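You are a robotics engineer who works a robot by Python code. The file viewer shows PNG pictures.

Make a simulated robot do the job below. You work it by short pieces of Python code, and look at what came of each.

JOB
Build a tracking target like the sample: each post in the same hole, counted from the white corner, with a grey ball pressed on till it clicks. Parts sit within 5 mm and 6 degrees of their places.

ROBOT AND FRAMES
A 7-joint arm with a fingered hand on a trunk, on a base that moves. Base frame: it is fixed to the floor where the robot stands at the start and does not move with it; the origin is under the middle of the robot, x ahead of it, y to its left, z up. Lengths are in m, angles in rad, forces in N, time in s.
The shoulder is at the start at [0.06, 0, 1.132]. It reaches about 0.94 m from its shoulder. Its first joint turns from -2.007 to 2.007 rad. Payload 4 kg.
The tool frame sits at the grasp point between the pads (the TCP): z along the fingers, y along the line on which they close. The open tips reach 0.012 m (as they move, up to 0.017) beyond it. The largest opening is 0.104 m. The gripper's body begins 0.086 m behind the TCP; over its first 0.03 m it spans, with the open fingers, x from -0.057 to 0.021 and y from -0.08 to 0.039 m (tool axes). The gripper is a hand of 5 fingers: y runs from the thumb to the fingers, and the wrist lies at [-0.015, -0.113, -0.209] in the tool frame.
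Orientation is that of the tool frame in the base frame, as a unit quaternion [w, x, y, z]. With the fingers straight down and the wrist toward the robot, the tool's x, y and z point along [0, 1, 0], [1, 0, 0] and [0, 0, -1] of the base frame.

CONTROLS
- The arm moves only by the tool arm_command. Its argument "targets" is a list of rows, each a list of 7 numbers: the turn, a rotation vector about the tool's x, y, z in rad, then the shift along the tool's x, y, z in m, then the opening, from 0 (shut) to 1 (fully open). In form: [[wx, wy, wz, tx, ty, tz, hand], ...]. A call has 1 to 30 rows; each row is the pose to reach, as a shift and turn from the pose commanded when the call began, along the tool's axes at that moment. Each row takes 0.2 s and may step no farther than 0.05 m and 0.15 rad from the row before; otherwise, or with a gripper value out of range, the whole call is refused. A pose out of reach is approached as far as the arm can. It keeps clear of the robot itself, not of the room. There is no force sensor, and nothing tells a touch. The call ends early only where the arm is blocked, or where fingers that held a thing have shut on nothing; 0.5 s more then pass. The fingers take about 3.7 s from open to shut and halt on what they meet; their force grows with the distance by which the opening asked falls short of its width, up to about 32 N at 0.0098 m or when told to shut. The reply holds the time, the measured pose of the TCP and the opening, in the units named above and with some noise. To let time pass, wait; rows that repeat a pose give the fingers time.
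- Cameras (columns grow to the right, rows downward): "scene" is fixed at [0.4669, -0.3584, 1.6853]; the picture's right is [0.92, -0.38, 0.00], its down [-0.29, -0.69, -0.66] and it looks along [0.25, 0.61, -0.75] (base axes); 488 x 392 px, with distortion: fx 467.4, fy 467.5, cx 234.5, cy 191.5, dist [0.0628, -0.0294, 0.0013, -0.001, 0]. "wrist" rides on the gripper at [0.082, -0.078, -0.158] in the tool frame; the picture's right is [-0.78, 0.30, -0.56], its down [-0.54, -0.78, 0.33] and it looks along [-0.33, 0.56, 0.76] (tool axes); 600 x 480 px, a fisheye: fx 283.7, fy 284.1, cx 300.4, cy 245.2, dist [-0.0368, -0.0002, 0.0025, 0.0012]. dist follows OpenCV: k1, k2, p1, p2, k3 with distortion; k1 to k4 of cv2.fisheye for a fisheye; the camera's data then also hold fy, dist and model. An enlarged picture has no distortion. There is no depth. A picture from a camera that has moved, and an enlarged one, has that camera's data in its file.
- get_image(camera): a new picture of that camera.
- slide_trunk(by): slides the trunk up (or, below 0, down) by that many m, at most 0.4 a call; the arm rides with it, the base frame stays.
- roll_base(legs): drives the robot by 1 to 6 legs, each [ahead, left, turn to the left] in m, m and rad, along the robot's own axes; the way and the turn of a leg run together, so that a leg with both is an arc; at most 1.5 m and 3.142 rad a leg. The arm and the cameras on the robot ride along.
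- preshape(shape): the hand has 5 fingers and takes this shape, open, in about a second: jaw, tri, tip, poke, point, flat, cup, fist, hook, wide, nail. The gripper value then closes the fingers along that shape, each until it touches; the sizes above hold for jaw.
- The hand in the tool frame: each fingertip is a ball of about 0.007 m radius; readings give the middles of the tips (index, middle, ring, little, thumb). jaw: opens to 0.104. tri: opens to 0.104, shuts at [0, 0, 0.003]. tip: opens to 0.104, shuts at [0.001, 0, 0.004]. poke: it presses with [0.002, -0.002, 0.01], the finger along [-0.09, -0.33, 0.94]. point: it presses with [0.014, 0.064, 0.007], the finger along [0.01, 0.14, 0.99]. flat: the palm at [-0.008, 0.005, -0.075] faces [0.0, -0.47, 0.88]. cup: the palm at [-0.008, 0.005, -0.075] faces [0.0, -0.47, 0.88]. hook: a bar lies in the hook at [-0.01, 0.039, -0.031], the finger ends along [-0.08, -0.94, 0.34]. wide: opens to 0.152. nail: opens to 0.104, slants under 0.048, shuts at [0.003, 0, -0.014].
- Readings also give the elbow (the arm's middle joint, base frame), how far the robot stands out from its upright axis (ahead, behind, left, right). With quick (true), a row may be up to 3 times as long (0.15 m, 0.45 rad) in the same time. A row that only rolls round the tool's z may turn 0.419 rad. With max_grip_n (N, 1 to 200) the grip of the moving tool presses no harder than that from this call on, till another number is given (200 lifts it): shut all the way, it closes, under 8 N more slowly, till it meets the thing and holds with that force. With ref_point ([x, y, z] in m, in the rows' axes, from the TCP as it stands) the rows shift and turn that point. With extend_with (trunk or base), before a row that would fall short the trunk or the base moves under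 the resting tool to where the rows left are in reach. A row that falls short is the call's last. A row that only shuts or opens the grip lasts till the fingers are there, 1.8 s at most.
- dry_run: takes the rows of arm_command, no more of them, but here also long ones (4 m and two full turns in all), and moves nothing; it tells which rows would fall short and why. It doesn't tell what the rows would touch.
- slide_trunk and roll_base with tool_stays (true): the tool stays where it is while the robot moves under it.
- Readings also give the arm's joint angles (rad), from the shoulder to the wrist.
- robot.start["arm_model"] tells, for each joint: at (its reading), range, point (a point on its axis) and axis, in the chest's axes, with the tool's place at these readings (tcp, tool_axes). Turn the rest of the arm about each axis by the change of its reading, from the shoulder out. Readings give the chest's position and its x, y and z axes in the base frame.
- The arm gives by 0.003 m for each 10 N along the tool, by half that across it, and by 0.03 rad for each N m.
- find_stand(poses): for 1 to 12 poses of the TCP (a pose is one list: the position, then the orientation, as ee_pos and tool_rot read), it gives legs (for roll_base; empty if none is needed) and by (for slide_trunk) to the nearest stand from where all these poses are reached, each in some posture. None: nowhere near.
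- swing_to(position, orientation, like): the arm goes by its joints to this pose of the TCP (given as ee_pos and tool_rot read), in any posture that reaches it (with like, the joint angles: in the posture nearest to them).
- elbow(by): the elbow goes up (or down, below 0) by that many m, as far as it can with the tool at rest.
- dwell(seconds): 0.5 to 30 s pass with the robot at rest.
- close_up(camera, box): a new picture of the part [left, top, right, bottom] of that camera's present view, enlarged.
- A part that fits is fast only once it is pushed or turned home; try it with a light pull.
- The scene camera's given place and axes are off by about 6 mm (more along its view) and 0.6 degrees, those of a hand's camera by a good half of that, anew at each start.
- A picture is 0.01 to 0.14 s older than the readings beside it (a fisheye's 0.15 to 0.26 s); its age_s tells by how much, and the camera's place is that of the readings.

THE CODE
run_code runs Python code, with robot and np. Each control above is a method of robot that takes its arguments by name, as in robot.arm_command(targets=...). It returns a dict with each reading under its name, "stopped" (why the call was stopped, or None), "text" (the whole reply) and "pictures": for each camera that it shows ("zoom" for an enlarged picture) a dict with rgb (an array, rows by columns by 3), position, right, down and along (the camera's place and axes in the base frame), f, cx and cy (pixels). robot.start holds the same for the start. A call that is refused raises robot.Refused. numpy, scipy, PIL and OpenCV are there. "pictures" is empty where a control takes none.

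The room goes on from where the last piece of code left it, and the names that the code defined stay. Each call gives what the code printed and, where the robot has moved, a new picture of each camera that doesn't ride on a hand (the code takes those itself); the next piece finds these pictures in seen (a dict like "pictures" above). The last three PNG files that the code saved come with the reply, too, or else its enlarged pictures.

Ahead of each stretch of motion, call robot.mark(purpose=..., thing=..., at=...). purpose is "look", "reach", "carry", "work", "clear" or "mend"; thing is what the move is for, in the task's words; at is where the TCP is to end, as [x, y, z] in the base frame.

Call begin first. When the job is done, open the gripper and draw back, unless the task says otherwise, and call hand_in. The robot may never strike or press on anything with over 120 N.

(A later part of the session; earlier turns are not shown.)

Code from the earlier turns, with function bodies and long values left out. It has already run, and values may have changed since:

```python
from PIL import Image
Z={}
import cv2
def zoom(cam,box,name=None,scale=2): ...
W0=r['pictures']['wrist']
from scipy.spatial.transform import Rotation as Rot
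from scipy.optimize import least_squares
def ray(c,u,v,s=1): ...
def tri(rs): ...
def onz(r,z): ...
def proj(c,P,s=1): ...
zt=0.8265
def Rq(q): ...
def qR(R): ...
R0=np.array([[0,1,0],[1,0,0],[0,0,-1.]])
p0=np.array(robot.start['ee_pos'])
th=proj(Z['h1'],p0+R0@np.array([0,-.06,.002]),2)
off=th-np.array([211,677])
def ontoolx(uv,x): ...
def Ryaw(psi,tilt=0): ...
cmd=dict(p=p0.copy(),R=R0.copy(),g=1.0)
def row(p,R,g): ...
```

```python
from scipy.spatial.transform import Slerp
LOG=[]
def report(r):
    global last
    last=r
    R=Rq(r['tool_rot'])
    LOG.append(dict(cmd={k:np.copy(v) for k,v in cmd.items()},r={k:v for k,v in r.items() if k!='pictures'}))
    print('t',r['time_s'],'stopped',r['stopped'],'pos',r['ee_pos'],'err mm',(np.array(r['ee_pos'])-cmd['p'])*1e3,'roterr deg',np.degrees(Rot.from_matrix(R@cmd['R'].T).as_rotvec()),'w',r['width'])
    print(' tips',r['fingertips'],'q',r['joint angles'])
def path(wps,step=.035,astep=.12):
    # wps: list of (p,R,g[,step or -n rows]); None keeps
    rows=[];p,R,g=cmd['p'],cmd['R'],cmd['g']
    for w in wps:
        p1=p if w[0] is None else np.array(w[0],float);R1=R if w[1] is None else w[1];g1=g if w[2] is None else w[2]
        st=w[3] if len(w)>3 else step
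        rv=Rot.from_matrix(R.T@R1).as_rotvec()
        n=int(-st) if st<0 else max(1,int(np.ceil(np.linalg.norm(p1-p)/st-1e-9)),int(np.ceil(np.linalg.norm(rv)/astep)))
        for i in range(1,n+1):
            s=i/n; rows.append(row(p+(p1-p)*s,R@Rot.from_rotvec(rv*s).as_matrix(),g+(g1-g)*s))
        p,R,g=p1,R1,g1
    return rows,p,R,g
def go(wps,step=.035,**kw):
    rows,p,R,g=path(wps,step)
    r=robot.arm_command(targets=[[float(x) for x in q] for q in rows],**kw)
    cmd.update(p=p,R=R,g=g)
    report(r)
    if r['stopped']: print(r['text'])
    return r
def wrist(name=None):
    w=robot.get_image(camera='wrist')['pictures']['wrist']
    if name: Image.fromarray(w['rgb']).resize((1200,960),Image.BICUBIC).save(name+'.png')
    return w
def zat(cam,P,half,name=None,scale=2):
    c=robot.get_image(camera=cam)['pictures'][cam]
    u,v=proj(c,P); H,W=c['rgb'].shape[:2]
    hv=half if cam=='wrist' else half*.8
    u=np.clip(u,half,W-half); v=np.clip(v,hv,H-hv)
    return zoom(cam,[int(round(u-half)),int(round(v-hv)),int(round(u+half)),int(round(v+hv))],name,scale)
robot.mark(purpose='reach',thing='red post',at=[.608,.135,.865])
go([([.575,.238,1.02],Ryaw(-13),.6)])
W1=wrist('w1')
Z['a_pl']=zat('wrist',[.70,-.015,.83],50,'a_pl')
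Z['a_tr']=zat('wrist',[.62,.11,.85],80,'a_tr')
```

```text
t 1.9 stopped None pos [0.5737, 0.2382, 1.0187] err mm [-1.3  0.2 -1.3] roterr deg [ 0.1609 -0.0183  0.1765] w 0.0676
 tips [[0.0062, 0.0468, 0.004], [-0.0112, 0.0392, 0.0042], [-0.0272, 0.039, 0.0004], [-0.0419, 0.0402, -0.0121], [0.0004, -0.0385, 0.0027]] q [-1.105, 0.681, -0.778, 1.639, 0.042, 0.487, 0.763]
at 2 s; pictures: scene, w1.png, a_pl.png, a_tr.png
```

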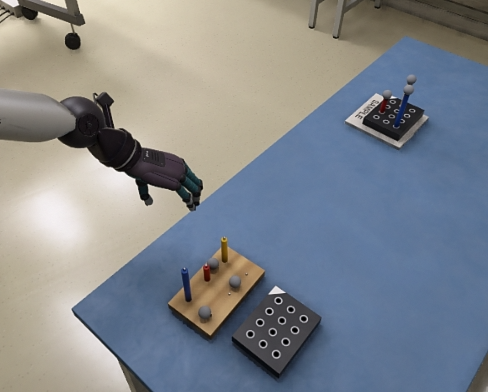

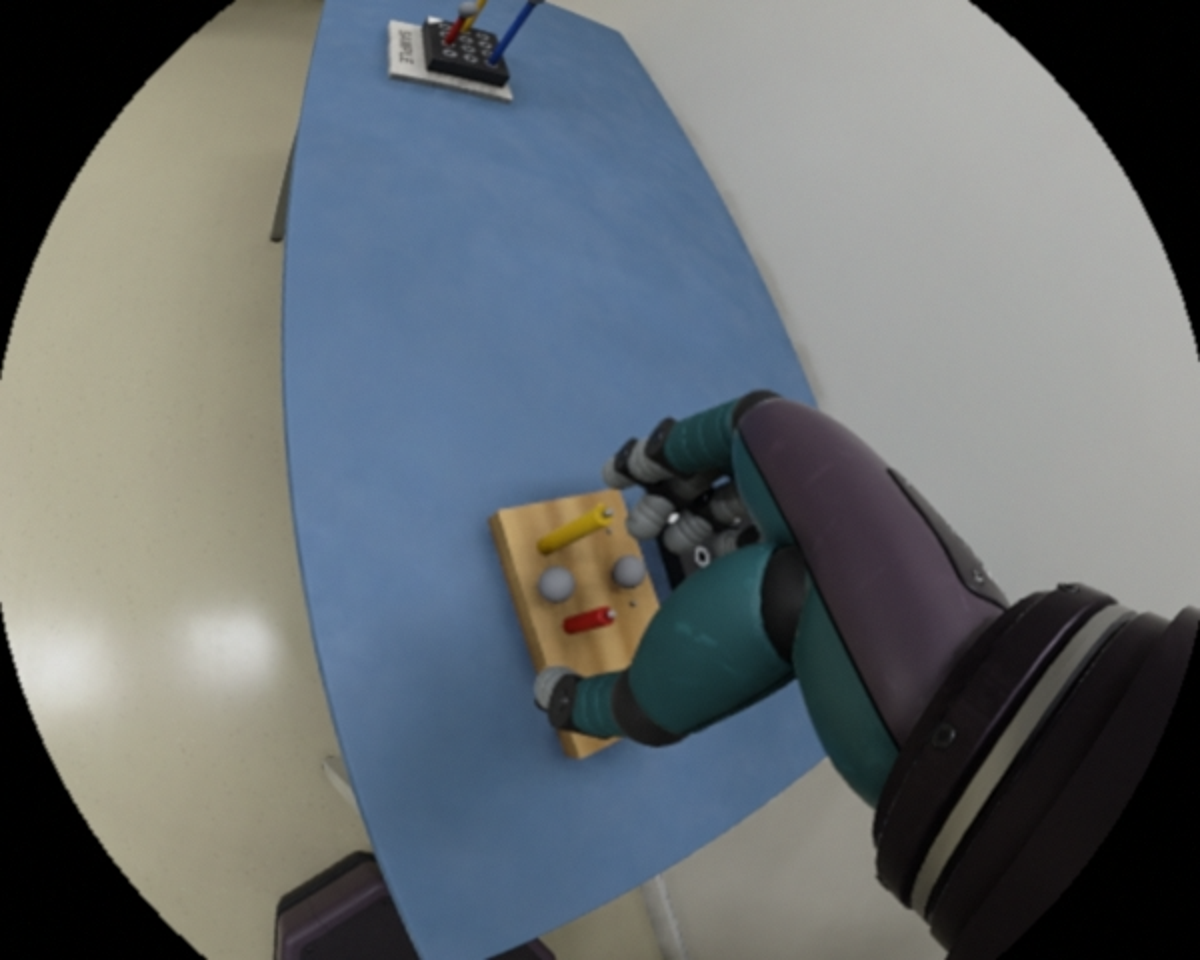

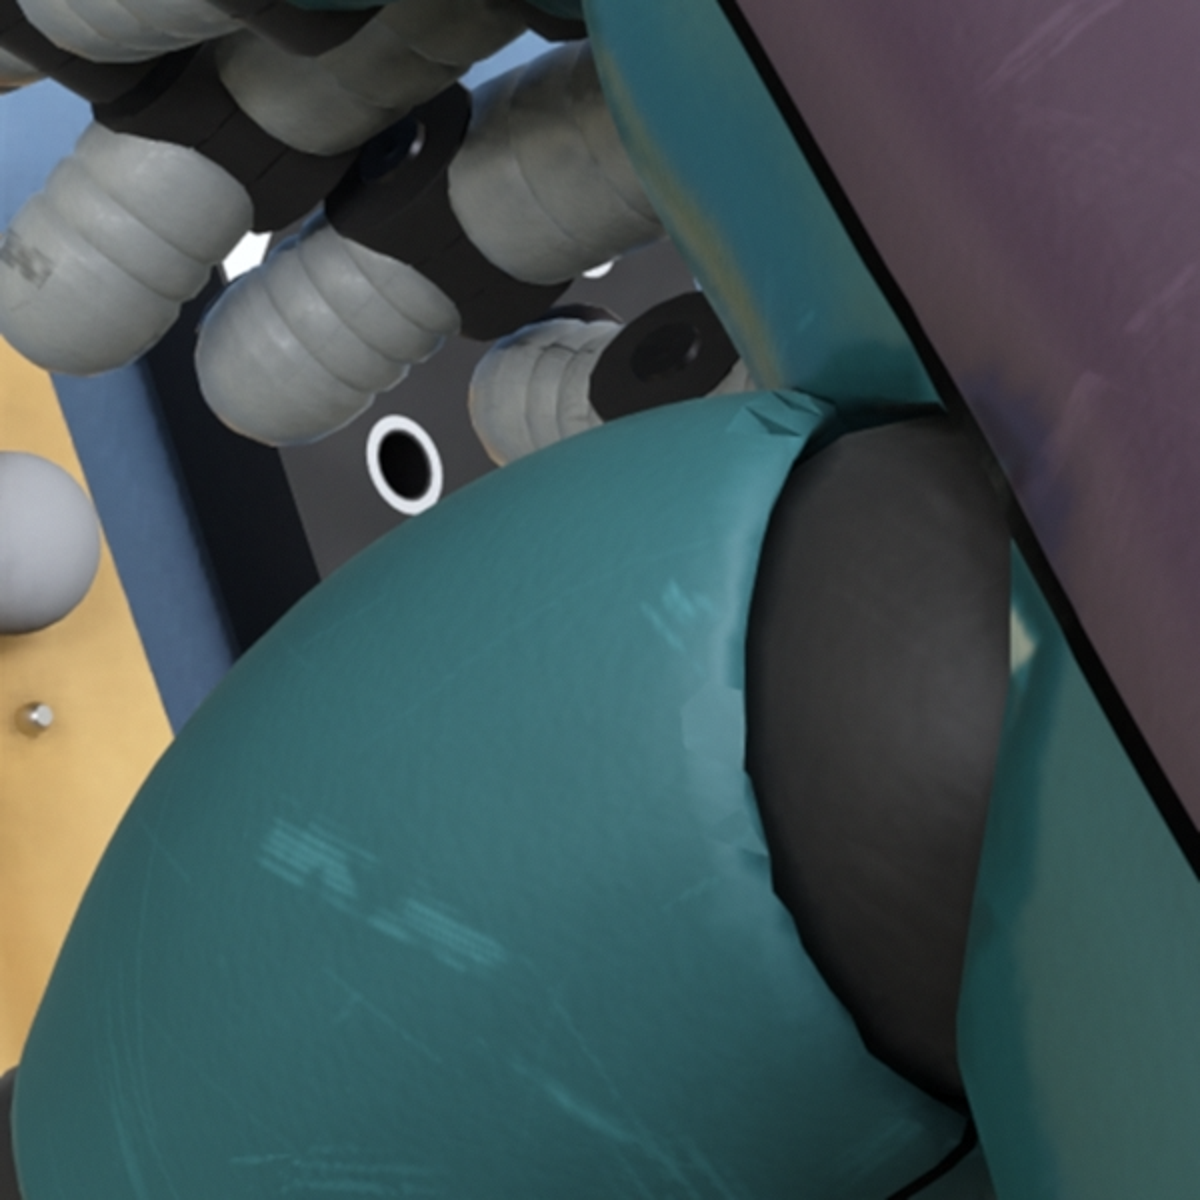

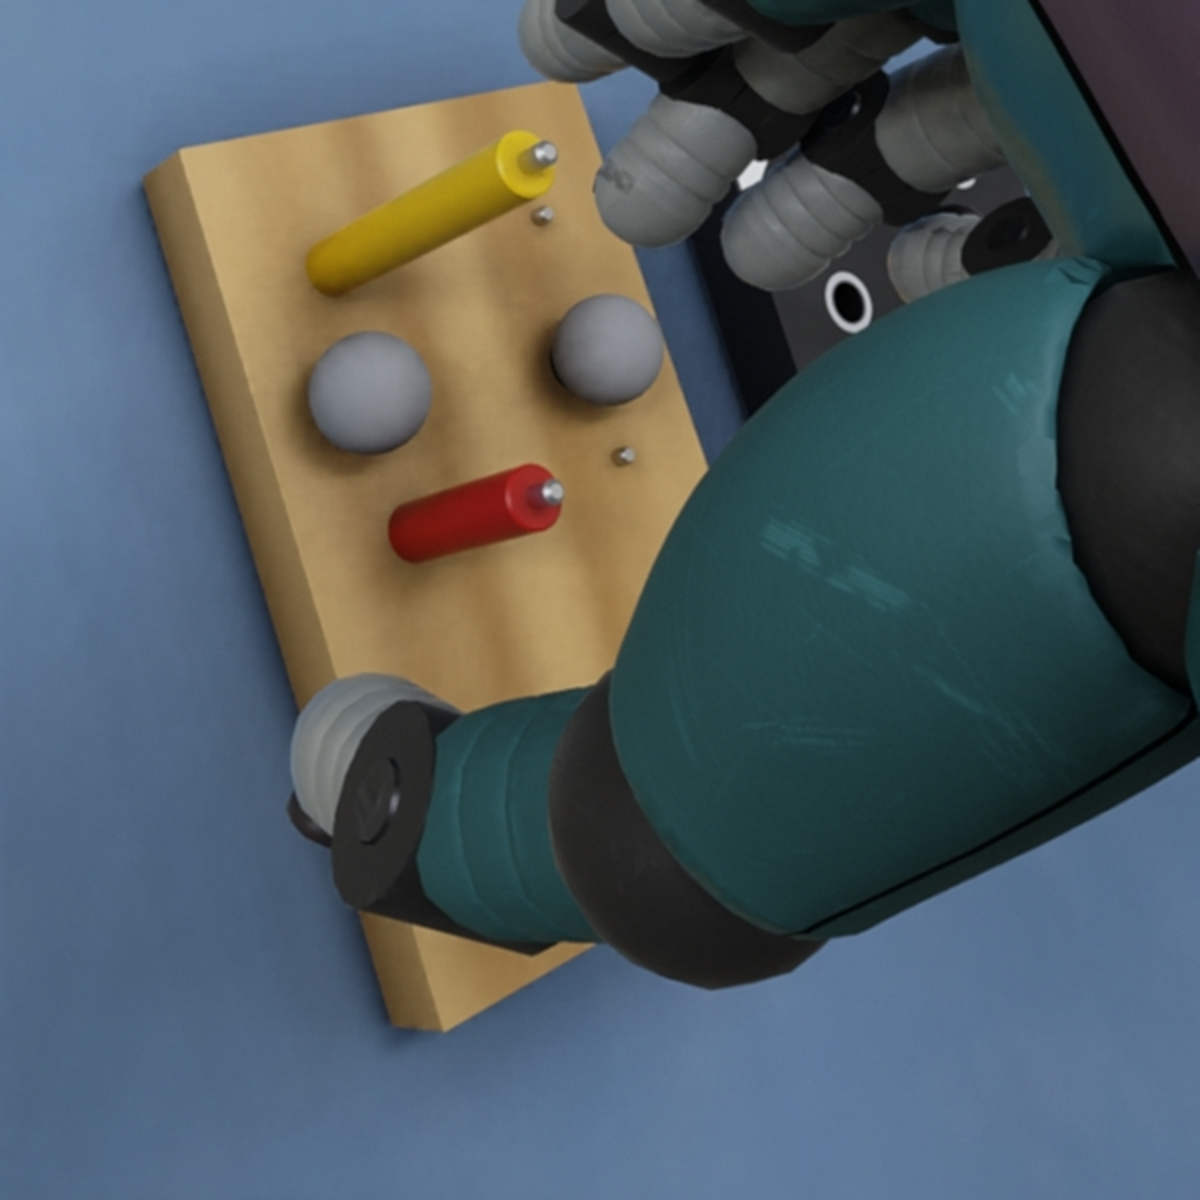

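```python
Z['a_s']=zoom('wrist',[190,0,270,60],'a_s')
Z['a_h']=zoom('scene',[120,140,215,216],'a_h')
for n,a,b in [('redpin',(393,292),(552,491)),('yelpin',(542,62),(545,152)),('ballA',(450,278),(370,392)),('ballB',(633,428),(608,350)),('pin1',(728,361),(545,214)),('pin2',(585,524),(627,455))]:
    print(n,*tri([ray(Z['t2'],*a,2),ray(Z['a_tr'],*b,2)]))
print('c1',*tri([ray(Z['t2'],77,605,2),ray(Z['a_tr'],444,1031,2)]),*tri([ray(Z['wt'],293,845,2),ray(Z['a_tr'],444,1031,2)]))
print('hole',*tri([ray(Z['plate'],177,160),ray(Z['a_pl'],404,465,2)]))
```

```text
redpin [0.6131 0.1376 0.8762] [0.0041, 0.0041]
yelpin [0.6651 0.1679 0.9074] [0.0052, 0.0052]
ballA [0.6353 0.1606 0.8364] [0.0044, 0.0044]
ballB [0.6617 0.1014 0.8384] [0.0047, 0.0047]
pin1 [0.6944 0.1164 0.8277] [0.0051, 0.0051]
pin2 [0.6425 0.0861 0.8284] [0.0044, 0.0044]
c1 [0.5185 0.1145 0.8229] [0.0024, 0.0024] [0.5208 0.1232 0.8371] [0.0001, 0.0001]
hole [0.6902 0.0128 0.8222] [0.0191, 0.0191]
at 2 s; pictures: a_s.png, a_h.png
```

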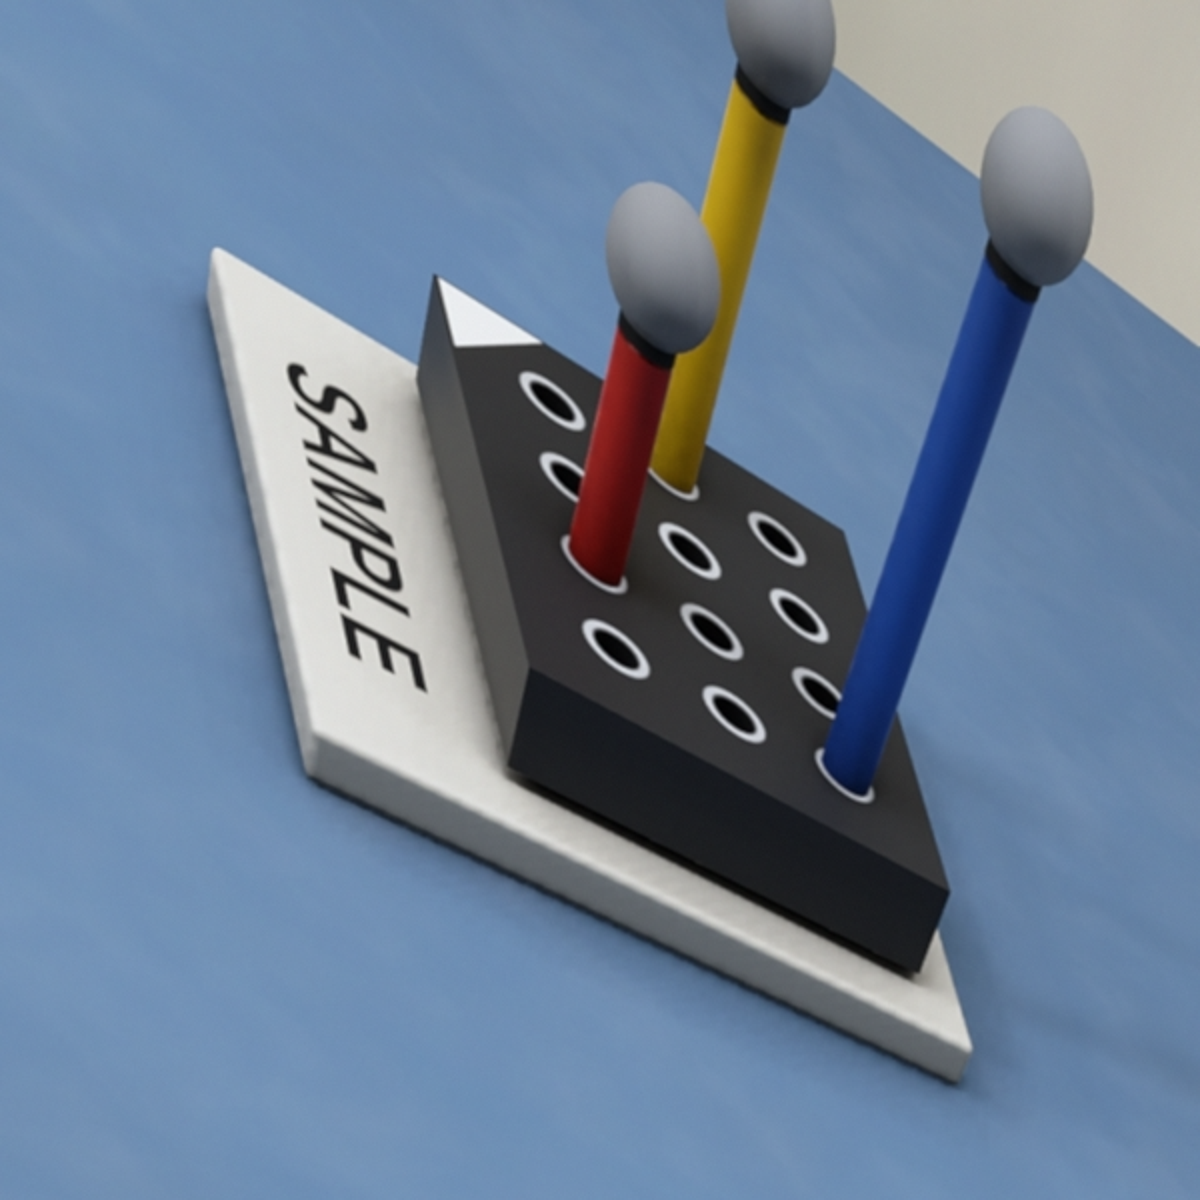

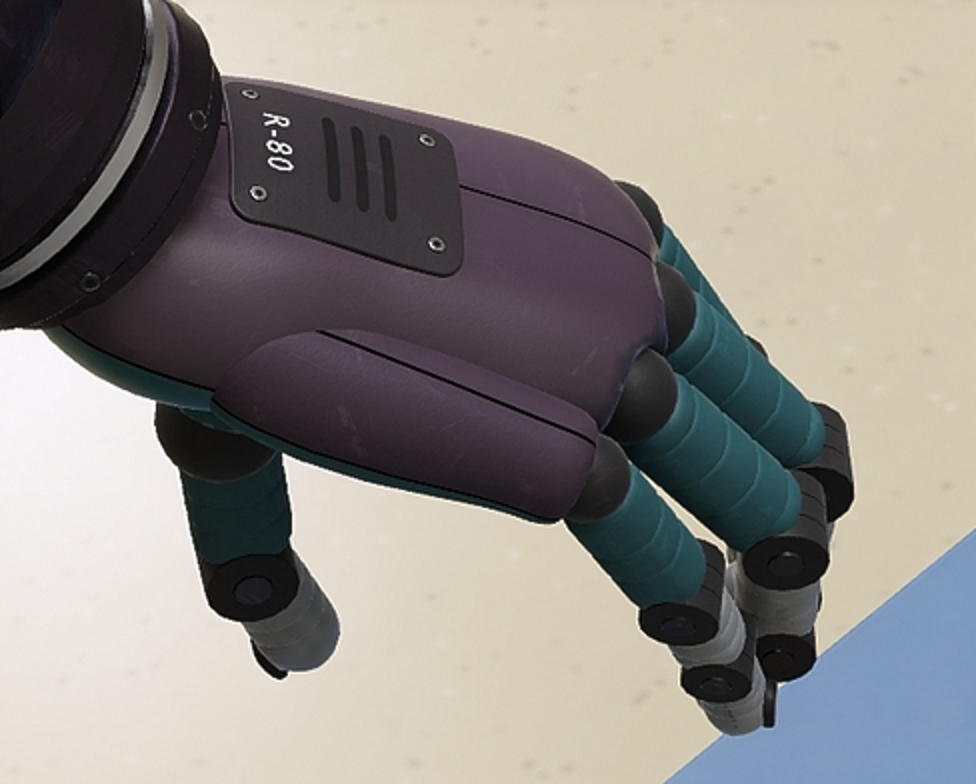

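```python
robot.mark(purpose='reach',thing='red post',at=[.616,.141,.866])
go([([.612,.150,.975],Ryaw(-20),.4),([.616,.141,.945],Ryaw(-20),.35,.02)])
W2=wrist('w2')
Z['b_tr']=zat('wrist',[.635,.125,.85],80,'b_tr')
Z['b_h']=zoom('scene',[150,180,270,300],'b_h')
```

```text
t 4.4 stopped None pos [0.6144, 0.1402, 0.9448] err mm [-1.6 -0.8 -0.2] roterr deg [-0.0657  0.0939  0.0497] w 0.0354
 tips [[0.0062, 0.0252, 0.004], [-0.0104, 0.026, 0.0041], [-0.0271, 0.0267, 0.0001], [-0.0433, 0.0283, -0.0125], [0.0, -0.0259, 0.0035]] q [-0.843, 0.81, -0.688, 1.667, 0.106, 0.305, 0.705]
at 4 s; pictures: scene, w2.png, b_tr.png, b_h.png
```

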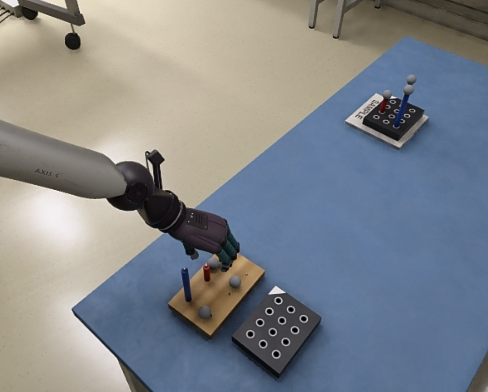

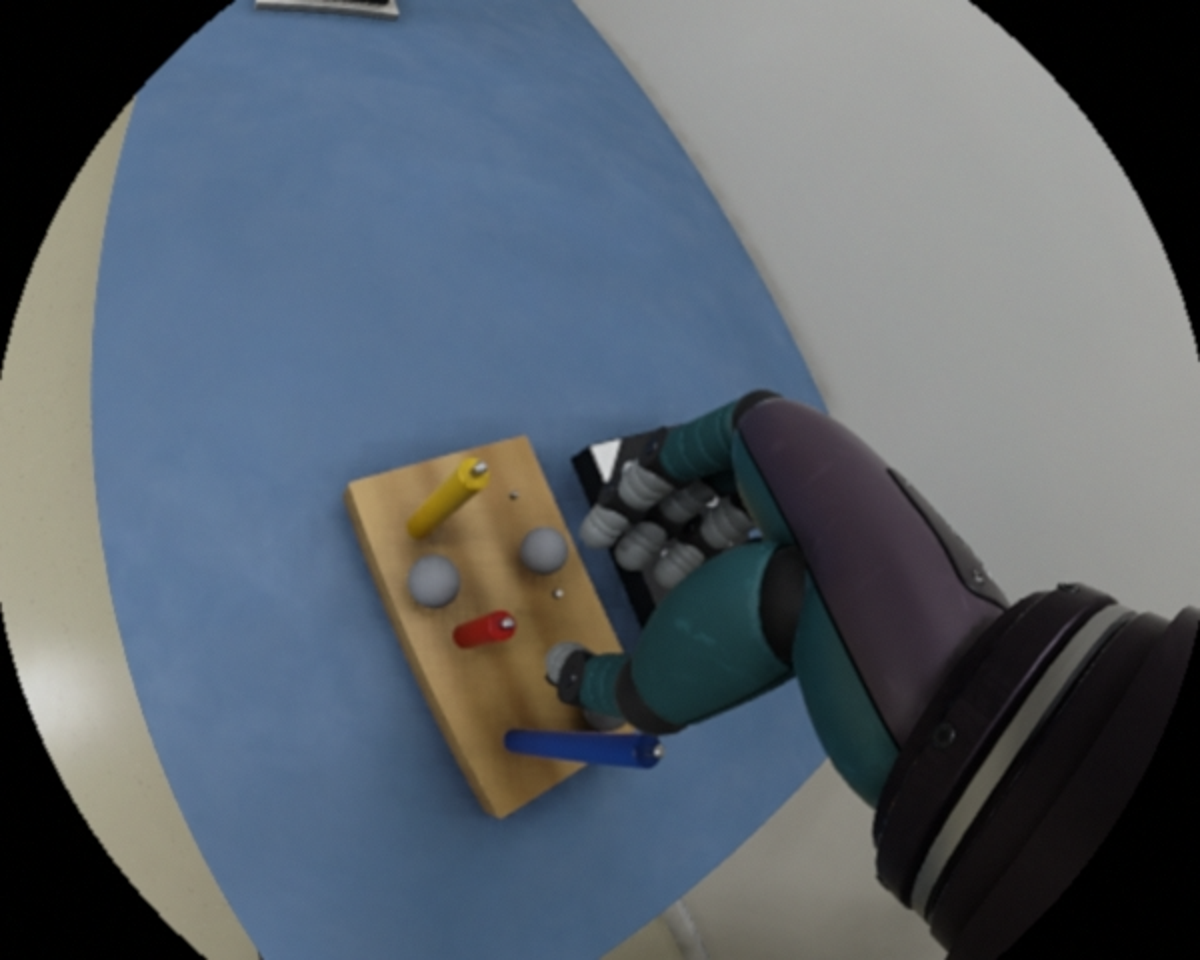

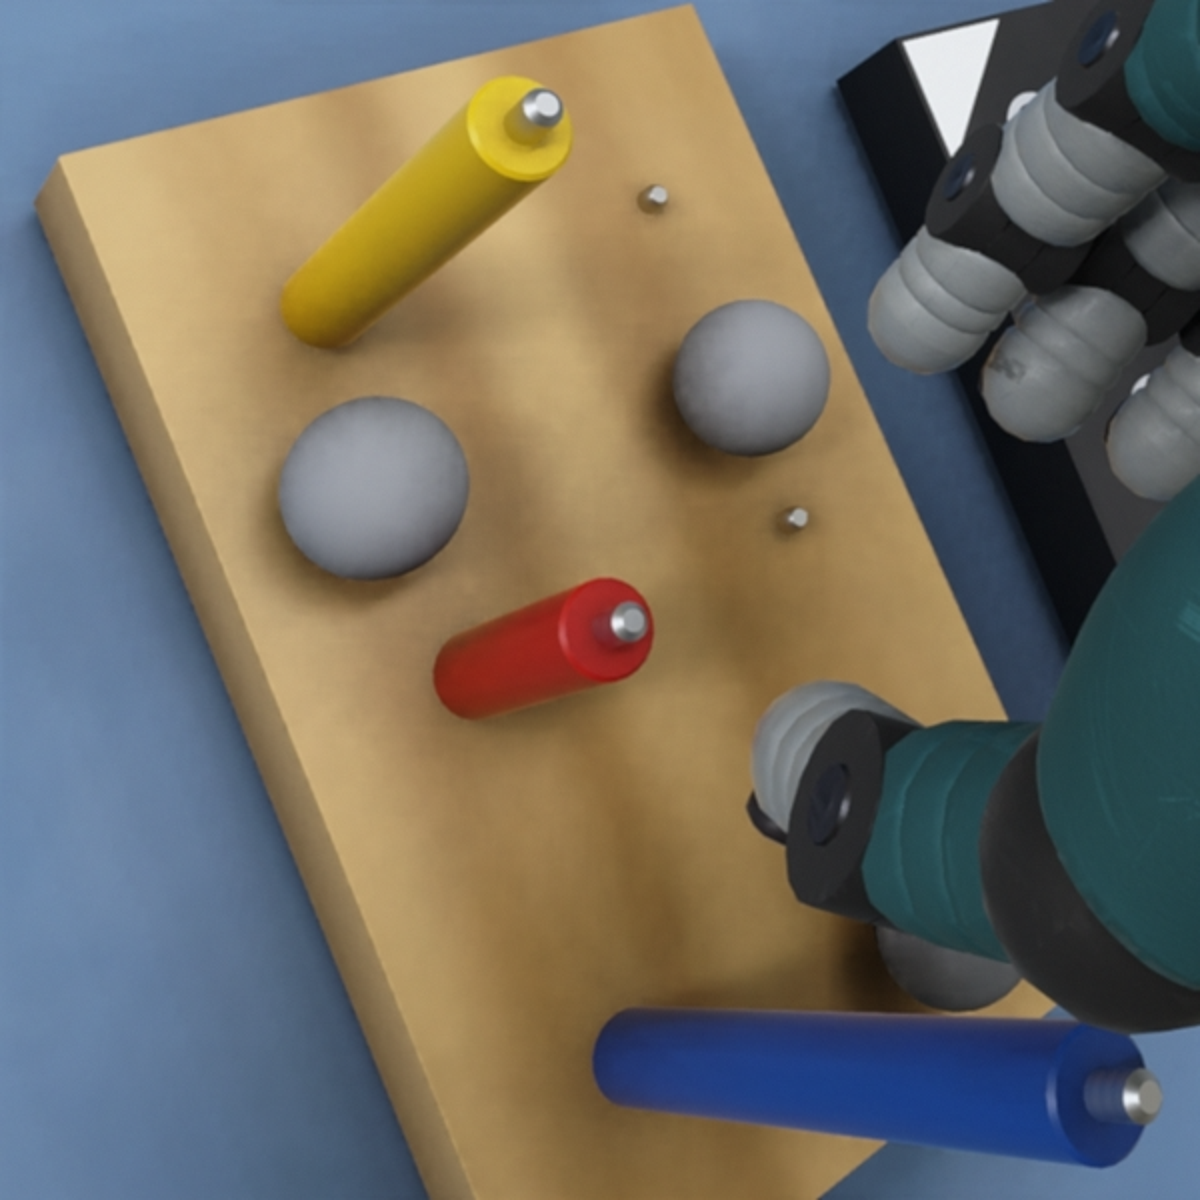

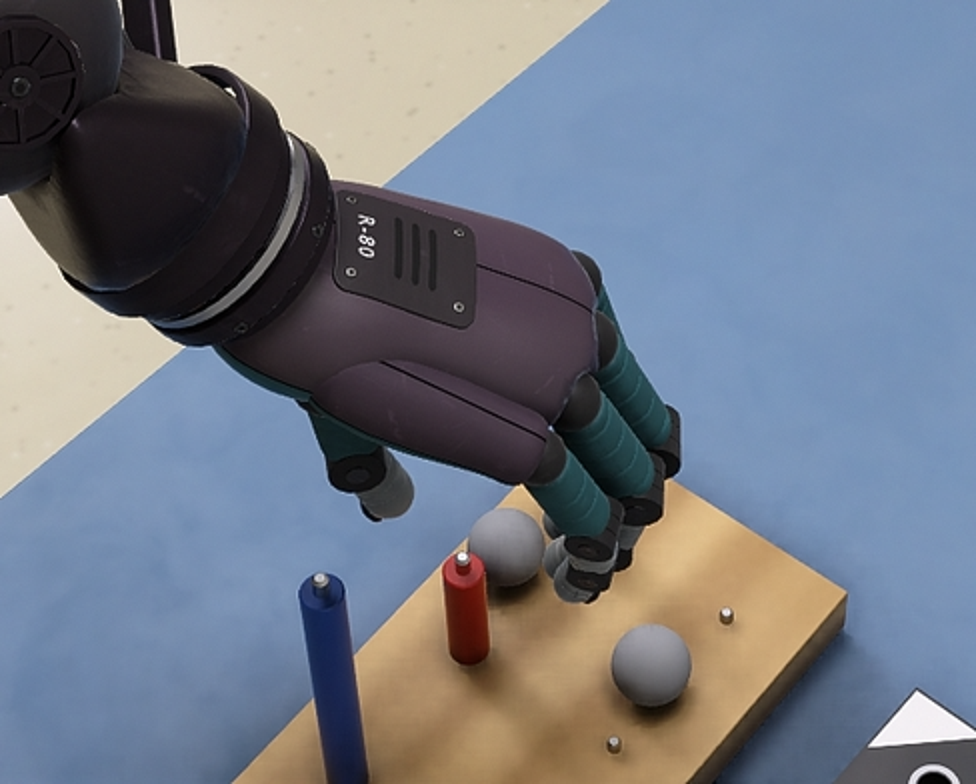

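```python
def camR(c):
    M=np.array([c['right'],c['down'],c['along']]).T; U,_,V=np.linalg.svd(M); return U@V
POSE={'0':(np.array(robot.start['ee_pos']),Rq(robot.start['tool_rot'])),'a':(np.array(LOG[0]['r']['ee_pos']),Rq(LOG[0]['r']['tool_rot'])),'b':(np.array(LOG[1]['r']['ee_pos']),Rq(LOG[1]['r']['tool_rot']))}
HE=[]
for k,w in zip('0ab',(W0,W1,W2)):
    p,R=POSE[k]; HE.append((R.T@(w['position']-p),R.T@camR(w))); print(HE[-1][0],np.degrees(Rot.from_matrix(HE[-1][1]).as_rotvec()))
print(LOG[1]['r']['text'])
```

```text
[ 0.082  -0.0787 -0.1585] [-38.6316  38.483  143.6696]
[ 0.0823 -0.0768 -0.1586] [-38.6394  38.4474 143.6954]
[ 0.0809 -0.0759 -0.1577] [-38.5522  38.6102 143.6958]
time_s: 4.4
ee_pos: [0.6144, 0.1402, 0.9448]
tool_rot: [0.0, 0.819, 0.574, -0.001]
width: 0.0354
shape: jaw
fingertips: [[0.0062, 0.0252, 0.004], [-0.0104, 0.026, 0.0041], [-0.0271, 0.0267, 0.0001], [-0.0433, 0.0283, -0.0125], [0.0, -0.0259, 0.0035]]
joint angles: [-0.843, 0.81, -0.688, 1.667, 0.106, 0.305, 0.705]
elbow: [0.2331, 0.1901, 1.373]
joints allow a turn about the tool's z of: [2.269, -3.316]
trunk travel left (down, up): [-0.712, 0.278]
robot x, y, heading: [-0.0001, -0.0005, -0.001]
stands out: [0.672, 0.276, 0.276, 0.276]
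chest position: [0.0015, 0.0027, 1.1312]
chest axes: [[1.0, 0.0, -0.0015], [0.0, 1.0, -0.0015], [0.0015, 0.0015, 1.0]]
at 4 s; pictures: none, as the robot has not moved
```

```python
HEt=np.array([.0818,-.0776,-.1582]); HER=Rot.from_matrix([h[1] for h in HE]).mean().as_matrix()
def tool_from(w):
    R=camR(w)@HER.T; return w['position']-R@HEt,R
for w,c in zip((W0,W1,W2),(dict(p=p0,R=R0),LOG[0]['cmd'],LOG[1]['cmd'])):
    p,R=tool_from(w); print((p-c['p'])*1e3,np.degrees(Rot.from_matrix(R@c['R'].T).as_rotvec()))
OBS=[] # (img, point, u, v, scale, sigma px native)
def add(img,s,sig=.6,**pts):
    for k,uv in pts.items(): OBS.append((img,k,(uv[0]+.5)/s-.5,(uv[1]+.5)/s-.5,sig))
add('s2',2,s00=(465,331),s30=(297,490),s31=(398,538),s02=(666,424),s12=(613,478),s21=(455,483),srb=(408,256),sbb=(629,207))
add('ws',2,s00=(383,547),s30=(418,767),s31=(499,816),s02=(537,648),s12=(550,718),s21=(486,742),srb=(542,511),sbb=(885,509))
add('a_s',2,s00=(552,401),s30=(616,649),s31=(734,714),s02=(777,539),s12=(799,615),s21=(712,631),srb=(663,267),sbb=(1037,196))
add('t2',2,redpin=(393,292),yelpin=(542,62),bluepin=(212,319),A=(450,278),B=(633,428),pin1=(728,361),pin2=(585,524),c1=(77,605),c3=(881,336))
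add('t3',2,c2=(373,728),pc2=(631,733),B=(670,82),pin2=(601,223))
add('wt',2,c1=(293,845),c2=(666,707),pc2=(747,552))
add('a_tr',2,redpin=(553,491),yelpin=(546,152),A=(370,392),B=(608,350),pin1=(545,214),pin2=(627,455),c1=(444,1031),c4=(181,150),h10=(848,302))
add('a_pl',2,h10=(404,465),pin2=(41,716))
add('b_tr',2,redpin=(631,621),yelpin=(544,105),bluepin=(1145,1098),A=(374,487),B=(752,377),pin1=(658,194),pin2=(799,517),c4=(60,157),c3=(693,4),wc=(903,42),wc2=(999,19))
add('plate',1,wc=(237.5,22.5),wc2=(275,48.5),h10=(213,118))
# points on the hand (prefix T)
add('h1',2,Ts1=(217,87),Ts2=(381,122),Ts3=(406,194),Ts4=(242,154))
add('a_h',2,Ts1=(250,93),Ts2=(427,140),Ts3=(436,244),Ts4=(258,192))
add('b_h',2,Ts1=(351,200),Ts2=(459,232),Ts3=(458,307),Ts4=(351,272))
IMGPOSE={'ws':'0','wt':'0','h2':'0','h1':'0','a_s':'a','a_tr':'a','a_pl':'a','a_h':'a','b_tr':'b','b_h':'b'}
WP={'0':W0,'a':W1,'b':W2}
FIX={} # known tool points
FIX['Tbi']=[0.0062,0.0255,0.004];FIX['Tbm']=[-0.011,0.026,0.0041];FIX['Tbr']=[-0.0272,0.0265,0.0002];FIX['Tbt']=[0,-0.026,.003]
add('b_tr',2,2.5,Tbi=(925,317),Tbm=(1040,385),Tbr=(1162,445))
FIX['T0i']=[0.0063,0.0585,0.003];FIX['T0m']=[-0.011,0.0592,0.004];FIX['T0r']=[-0.0278,0.0597,0];FIX['T0t']=[0,-0.0598,.002]
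add('h2',2,2,T0i=(412,261),T0m=(484,313),T0r=(564,352),T0t=(200,979))
def iswrist(c): return c['position'][2]<1.6
def bundle(verbose=True):
    poses=sorted(WP); TP={k:tool_from(WP[k]) for k in poses}
    names=sorted({o[1] for o in OBS if o[1] not in FIX})
    X0=[]
    for n in names:
        rs=[]
        for im,k,u,v,s in OBS:
            if k==n:
                o,d=ray(Z[im],u,v)
                if n[0]=='T': p,R=TP[IMGPOSE[im]];o=R.T@(o-p);d=R.T@d
                rs.append((o,d))
        X0.append(PTS[n] if n in PTS else tri(rs)[0] if len(rs)>1 else onz(rs[0],.83))
    sc=Z['t2']; sR=camR(sc)
    def unpack(x):
        S=(sc['position']+x[:3],Rot.from_rotvec(x[3:6]).as_matrix()@sR)
        H=(HEt+x[6:9],Rot.from_rotvec(x[9:12]).as_matrix()@HER)
        T={k:(TP[k][0]+x[12+6*i:15+6*i],Rot.from_rotvec(x[15+6*i:18+6*i]).as_matrix()@TP[k][1]) for i,k in enumerate(poses)}
        P=dict(zip(names,x[12+6*len(poses):].reshape(-1,3))); P.update({k:np.array(v) for k,v in FIX.items()})
        return S,H,T,P
    def res(x):
        S,H,T,P=unpack(x); r=[]
        for im,k,u,v,s in OBS:
            c=Z[im];X=P[k]
            if k[0]=='T' or iswrist(c): p,R=T[IMGPOSE[im]]
            if k[0]=='T': X=p+R@X
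            o,M=(p+R@H[0],R@H[1]) if iswrist(c) else S
            q=M.T@(X-o); r+=[(c['f']*q[0]/q[2]+c['cx']-u)/s,(c['f']*q[1]/q[2]+c['cy']-v)/s]
        r+=list(x[:3]/.007)+list(x[3:6]/.01)+list(x[6:9]/.003)+list(x[9:12]/.006)
        for i in range(len(poses)): r+=list(x[12+6*i:15+6*i]/.0005)+list(x[15+6*i:18+6*i]/.001)
        r+=EXTRA(P)
        return np.array(r)
    x0=np.r_[np.zeros(12+6*len(poses)),np.ravel(X0)]
    s=least_squares(res,x0,x_scale=.001,loss='soft_l1',f_scale=2)
    S,H,T,P=unpack(s.x); sd=np.sqrt(np.diag(np.linalg.pinv(s.jac.T@s.jac)))
    if verbose:
        print('scene',s.x[:3]*1e3,np.degrees(s.x[3:6]),'HE',s.x[6:9]*1e3,np.degrees(s.x[9:12]))
        for i,k in enumerate(poses): print(k,s.x[12+6*i:15+6*i]*1e3,np.degrees(s.x[15+6*i:18+6*i]))
        rr=s.fun[:2*len(OBS)].reshape(-1,2); print('rms',rr.std(),[(o[0],o[1],r.round(1)) for o,r in zip(OBS,rr) if np.abs(r).max()>2.2])
        for n,e in zip(names,sd[12+6*len(poses):].reshape(-1,3)): print(n,P[n],(e*1e3).round(1))
    return S,H,T,P
PTS={}
EXTRA=lambda P:[(P[a][2]-P['c1'][2])/.0003 for a in('c2','c3','c4')]+[(P[a][2]-P['s00'][2])/.0003 for a in('s30','s31','s02')]
S,H,T,PTS=bundle()
```

```text
[-1.1364  0.1334  0.3166] [-0.0276  0.0169  0.0072]
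[-0.5985  0.4861 -0.8647] [0.1402 0.0276 0.1584]
[-0.1036 -2.1443 -0.6608] [-0.0306  0.0204  0.0608]
scene [2.6839 9.6697 5.6554] [ 0.3373 -0.4393  0.4738] HE [ 0.8976 -1.1552 -1.1624] [-0.0587 -0.148  -0.2368]
0 [0.1378 0.148  0.3767] [-0.0198  0.0392 -0.0417]
a [-0.0292 -0.3314 -0.3832] [ 0.0595 -0.051   0.1693]
b [-0.1217  0.1286 -0.0214] [-0.051   0.0088 -0.0578]
rms 0.41410407543894046 []
A [0.6339 0.1702 0.8546] [0.7 1.  1.5]
B [0.6609 0.1125 0.8547] [0.8 1.1 1.4]
Ts1 [-0.0012 -0.0272 -0.1313] [2.3 0.8 2.6]
Ts2 [-0.0011 -0.     -0.1167] [2.3 0.8 2.5]
Ts3 [-0.0261 -0.0001 -0.1171] [2.2 0.8 2.5]
Ts4 [-0.0258 -0.0266 -0.1326] [2.2 0.8 2.5]
bluepin [0.5619 0.1181 0.9538] [0.6 1.  1.2]
c1 [0.5212 0.1247 0.8409] [0.6 1.  1.4]
c2 [0.5772 0.0299 0.8409] [0.7 1.2 1.5]
c3 [0.7329 0.1216 0.8409] [1.  1.2 1.4]
c4 [0.6765 0.2168 0.841 ] [0.9 0.9 1.5]
h10 [0.7012 0.0316 0.8445] [0.9 1.3 1.5]
pc2 [0.6142 0.0128 0.844 ] [0.8 1.3 1.5]
pin1 [0.6927 0.1271 0.8446] [0.9 1.1 1.5]
pin2 [0.6423 0.0973 0.8449] [0.7 1.1 1.4]
redpin [0.6125 0.1477 0.8929] [0.7 1.  1.3]
s00 [1.3031 0.4934 0.8556] [3.2 1.9 2. ]
s02 [1.3304 0.4394 0.8556] [3.2 2.  2. ]
s12 [1.3034 0.4258 0.8556] [3.1 2.  2. ]
s21 [1.2626 0.4392 0.8557] [3.  1.9 2. ]
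s30 [1.222  0.4526 0.8555] [2.8 1.8 2. ]
s31 [1.2356 0.4257 0.8556] [2.8 1.8 2. ]
sbb [1.2488 0.3988 0.9754] [2.7 1.8 1.7]
srb [1.249  0.4664 0.9147] [2.9 1.8 1.9]
wc [0.7376 0.0785 0.8438] [1.  1.3 1.5]
wc2 [0.7494 0.0563 0.8445] [1.  1.3 1.5]
yelpin [0.6629 0.1775 0.9231] [0.8 0.9 1.3]
at 4 s; pictures: none, as the robot has not moved
```

```python
def corr(c):
    c=dict(c)
    if iswrist(c):
        p,R=tool_from(c); o,M=p+R@H[0],R@H[1]
    else: o,M=S
    c['position']=o;c['right'],c['down'],c['along']=M.T
    return c
def intool(c):
    c=dict(c);c['position']=H[0];c['right'],c['down'],c['along']=H[1].T;return c
Rg=Ryaw(-20)
pg=np.array([.6125,.1477,.880])-Rg@np.array([-.002,.001,0])+np.array([.0005,.0005,0])
print(pg)
robot.mark(purpose='reach',thing='red post',at=list(map(float,pg)))
go([(pg+[0,0,.035],Rg,.32,.02),(pg,Rg,.28,.012)])
WP['c']=wrist()
Z['c_tr']=zat('wrist',[.635,.14,.87],80,'c_tr')
Z['c_h']=zoom('scene',[165,215,265,305],'c_h')
```

```text
[0.6127 0.1504 0.88  ]
t 5.9 stopped None pos [0.6117, 0.1486, 0.8809] err mm [-1.0443 -1.8214  0.9   ] roterr deg [0.     0.     0.0497] w 0.0305
 tips [[0.0059, 0.0215, 0.0044], [-0.0117, 0.022, 0.0035], [-0.0269, 0.0228, 0.0003], [-0.0427, 0.0254, -0.0121], [0.0005, -0.0222, 0.0028]] q [-0.841, 0.949, -0.653, 1.663, 0.145, 0.197, 0.757]
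at 6 s; pictures: scene, c_tr.png, c_h.png
```

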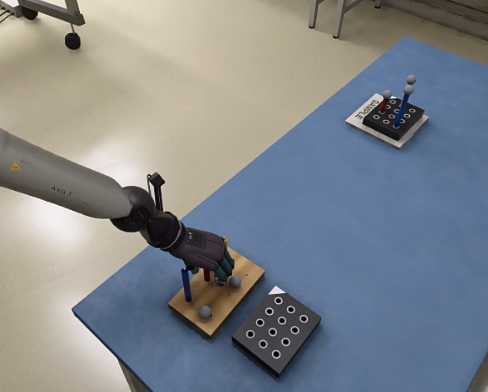

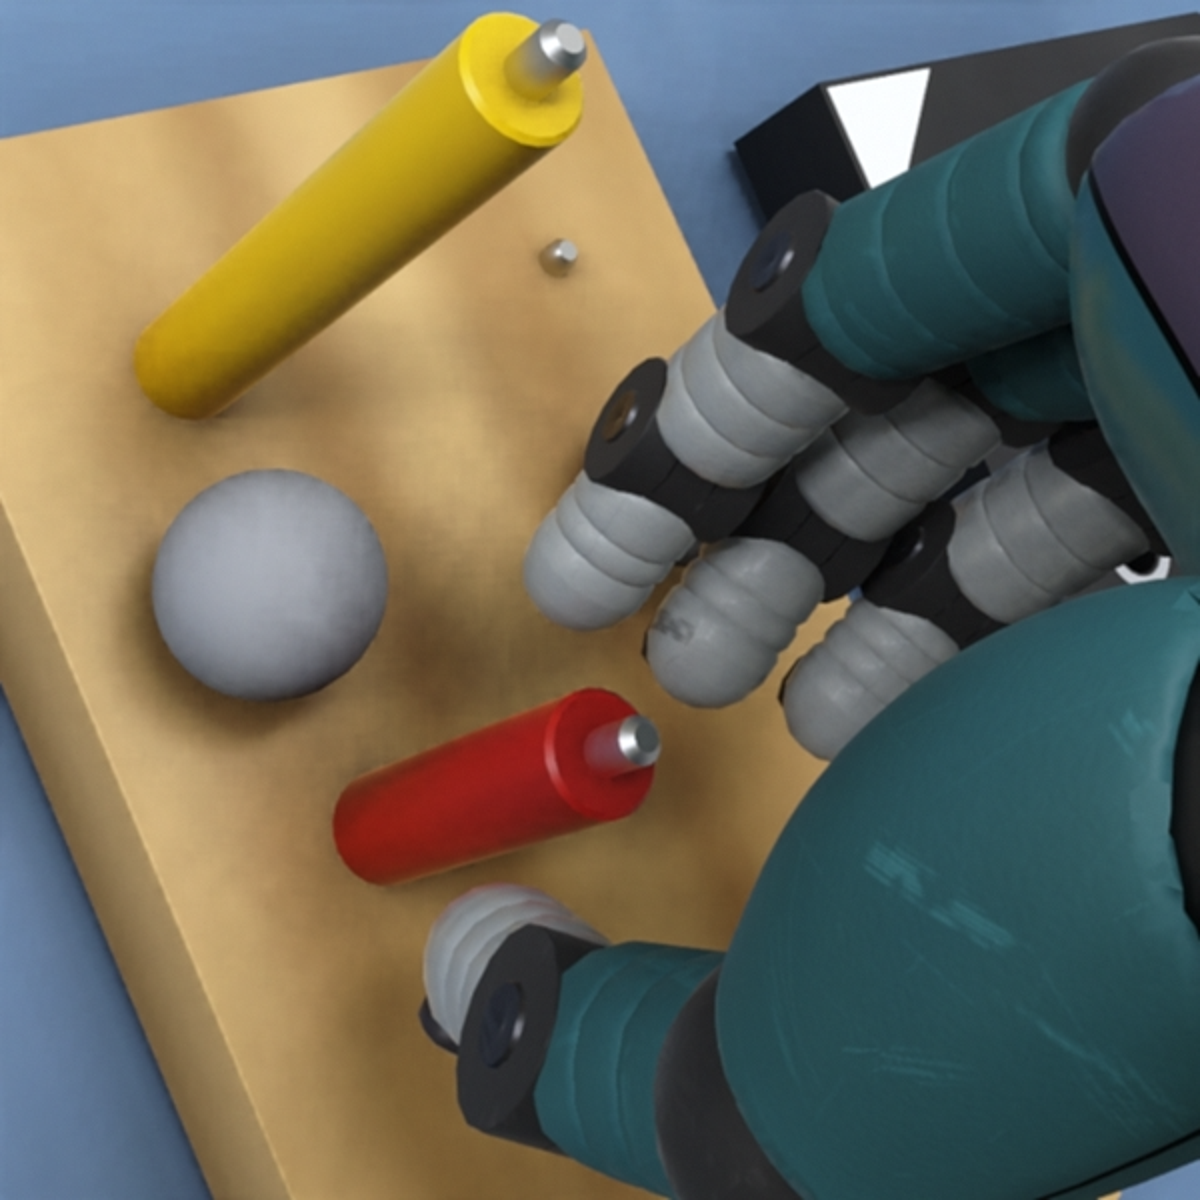

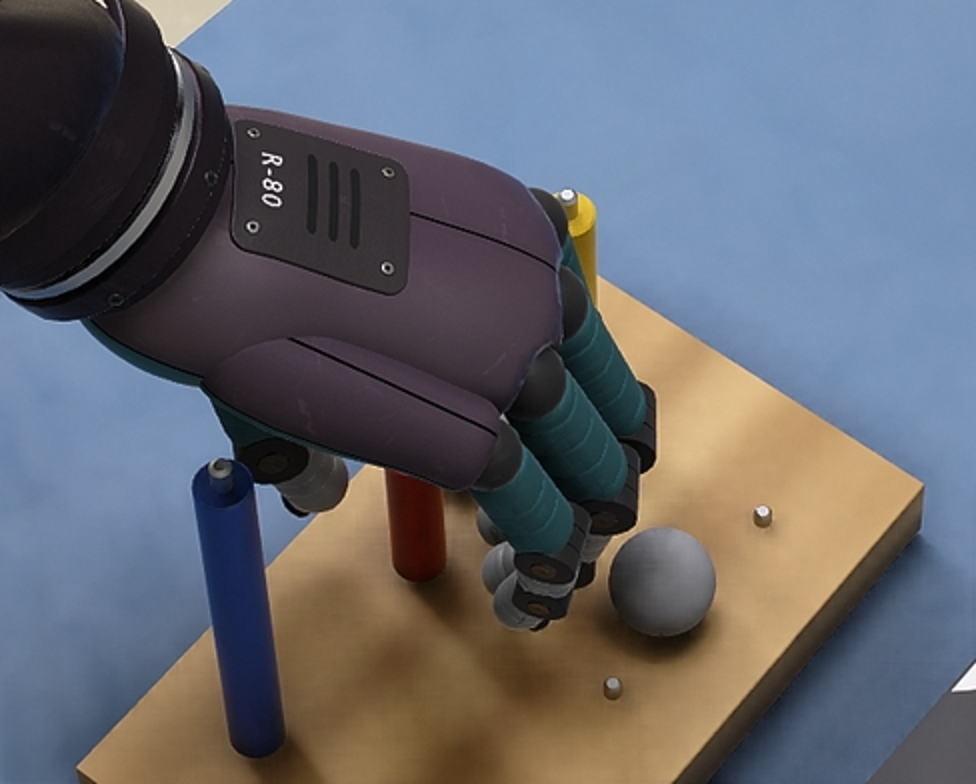

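```python
IMGPOSE.update(c_tr='c',c_h='c')
add('c_tr',2,redpin=(644,740),yelpin=(567,40),A=(270,584),pin1=(566,251),wc=(828,86),wc2=(930,69))
add('c_h',2,Ts1=(253,133),Ts2=(388,172),Ts3=(387,268),Ts4=(252,227))
FIX['Tci']=[0.006,0.0217,0.004];FIX['Tcm']=[-0.0112,0.022,0.004];FIX['Tcr']=[-0.0272,0.0228,0.0002]
add('c_tr',2,2.5,Tci=(583,573),Tcm=(703,651),Tcr=(838,706))
S,H,T,PTS=bundle()
p,R=T['c'];print(p,cmd['p'],'red pin in tool',R.T@(PTS['redpin']-p))
```

```text
scene [2.4918 8.0447 3.8405] [ 0.5193 -0.3695  0.3753] HE [ 0.9587 -0.7128 -1.911 ] [ 0.0368 -0.0544 -0.1605]
0 [0.0989 0.2594 0.2883] [-0.0044 -0.0014 -0.0318]
a [-0.2797 -0.0335 -0.6694] [ 0.0696 -0.0442  0.1574]
b [-0.6661  0.6057 -0.338 ] [-0.0594  0.0543 -0.0576]
c [ 1.0163 -1.2118  0.713 ] [ 0.0014 -0.0029 -0.0079]
rms 0.47244728252375434 [('a_tr', 'c4', array([-2.3, -0. ]))]
A [0.6335 0.1709 0.8544] [0.7 1.  1.3]
B [0.6604 0.1131 0.8544] [0.7 1.1 1.3]
Ts1 [-0.0033 -0.0266 -0.1333] [1.8 0.8 2.3]
Ts2 [-0.0032  0.0005 -0.1187] [1.9 0.8 2.3]
Ts3 [-0.0278  0.0004 -0.1187] [1.8 0.7 2.3]
Ts4 [-0.0279 -0.0261 -0.1345] [1.8 0.8 2.3]
bluepin [0.5615 0.1185 0.9536] [0.6 1.  1.1]
c1 [0.5206 0.1255 0.8407] [0.6 1.  1.3]
c2 [0.5766 0.0306 0.8406] [0.7 1.2 1.3]
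c3 [0.7324 0.1222 0.8406] [0.9 1.2 1.3]
c4 [0.6762 0.2175 0.8408] [0.9 0.9 1.4]
h10 [0.7005 0.0321 0.8439] [0.8 1.3 1.3]
pc2 [0.6135 0.0134 0.8435] [0.8 1.2 1.4]
pin1 [0.6923 0.1277 0.8442] [0.8 1.1 1.3]
pin2 [0.6418 0.0979 0.8446] [0.7 1.1 1.3]
redpin [0.6121 0.1483 0.8926] [0.6 1.  1.2]
s00 [1.3035 0.4932 0.8551] [3.  2.  1.9]
s02 [1.3306 0.4391 0.8551] [3. 2. 2.]
s12 [1.3037 0.4255 0.8551] [2.9 2.  2. ]
s21 [1.2629 0.439  0.8552] [2.8 1.9 1.9]
s30 [1.2223 0.4525 0.8551] [2.6 1.8 1.9]
s31 [1.2358 0.4255 0.8552] [2.6 1.8 1.9]
sbb [1.2492 0.3983 0.9749] [2.6 1.9 1.7]
srb [1.2494 0.4661 0.9143] [2.7 1.8 1.8]
wc [0.7372 0.079  0.8433] [0.9 1.3 1.3]
wc2 [0.7489 0.0568 0.8437] [1.  1.3 1.3]
yelpin [0.6626 0.1779 0.9227] [0.7 0.9 1.2]
[0.6115 0.1475 0.8814] [0.6127 0.1504 0.88  ] red pin in tool [ 0.001   0.0004 -0.0112]
at 6 s; pictures: none, as the robot has not moved
```

```python
pg2=pg+Rg@np.array([.0027,-.0003,.001])
robot.mark(purpose='reach',thing='red post',at=list(map(float,pg2)))
go([(pg2,Rg,.2,-2),(None,None,0)],max_grip_n=25)
WP['d']=wrist()
Z['d_tr']=zat('wrist',[.635,.14,.87],80,'d_tr')
Z['d_h']=zoom('scene',[165,215,265,305],'d_h')
```

```text
t 8.0 stopped None pos [0.6114, 0.1507, 0.8791] err mm [-1.9859 -2.3612  0.1   ] roterr deg [-0.1596  0.0281  0.0497] w 0.0025
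 tips [[0.0077, 0.0068, 0.0044], [-0.0113, 0.0123, 0.0048], [-0.0275, 0.003, -0.0003], [-0.0427, 0.0049, -0.0119], [-0.0007, -0.006, 0.0027]] q [-0.846, 0.956, -0.654, 1.655, 0.147, 0.201, 0.761]
at 8 s; pictures: scene, d_tr.png, d_h.png
```

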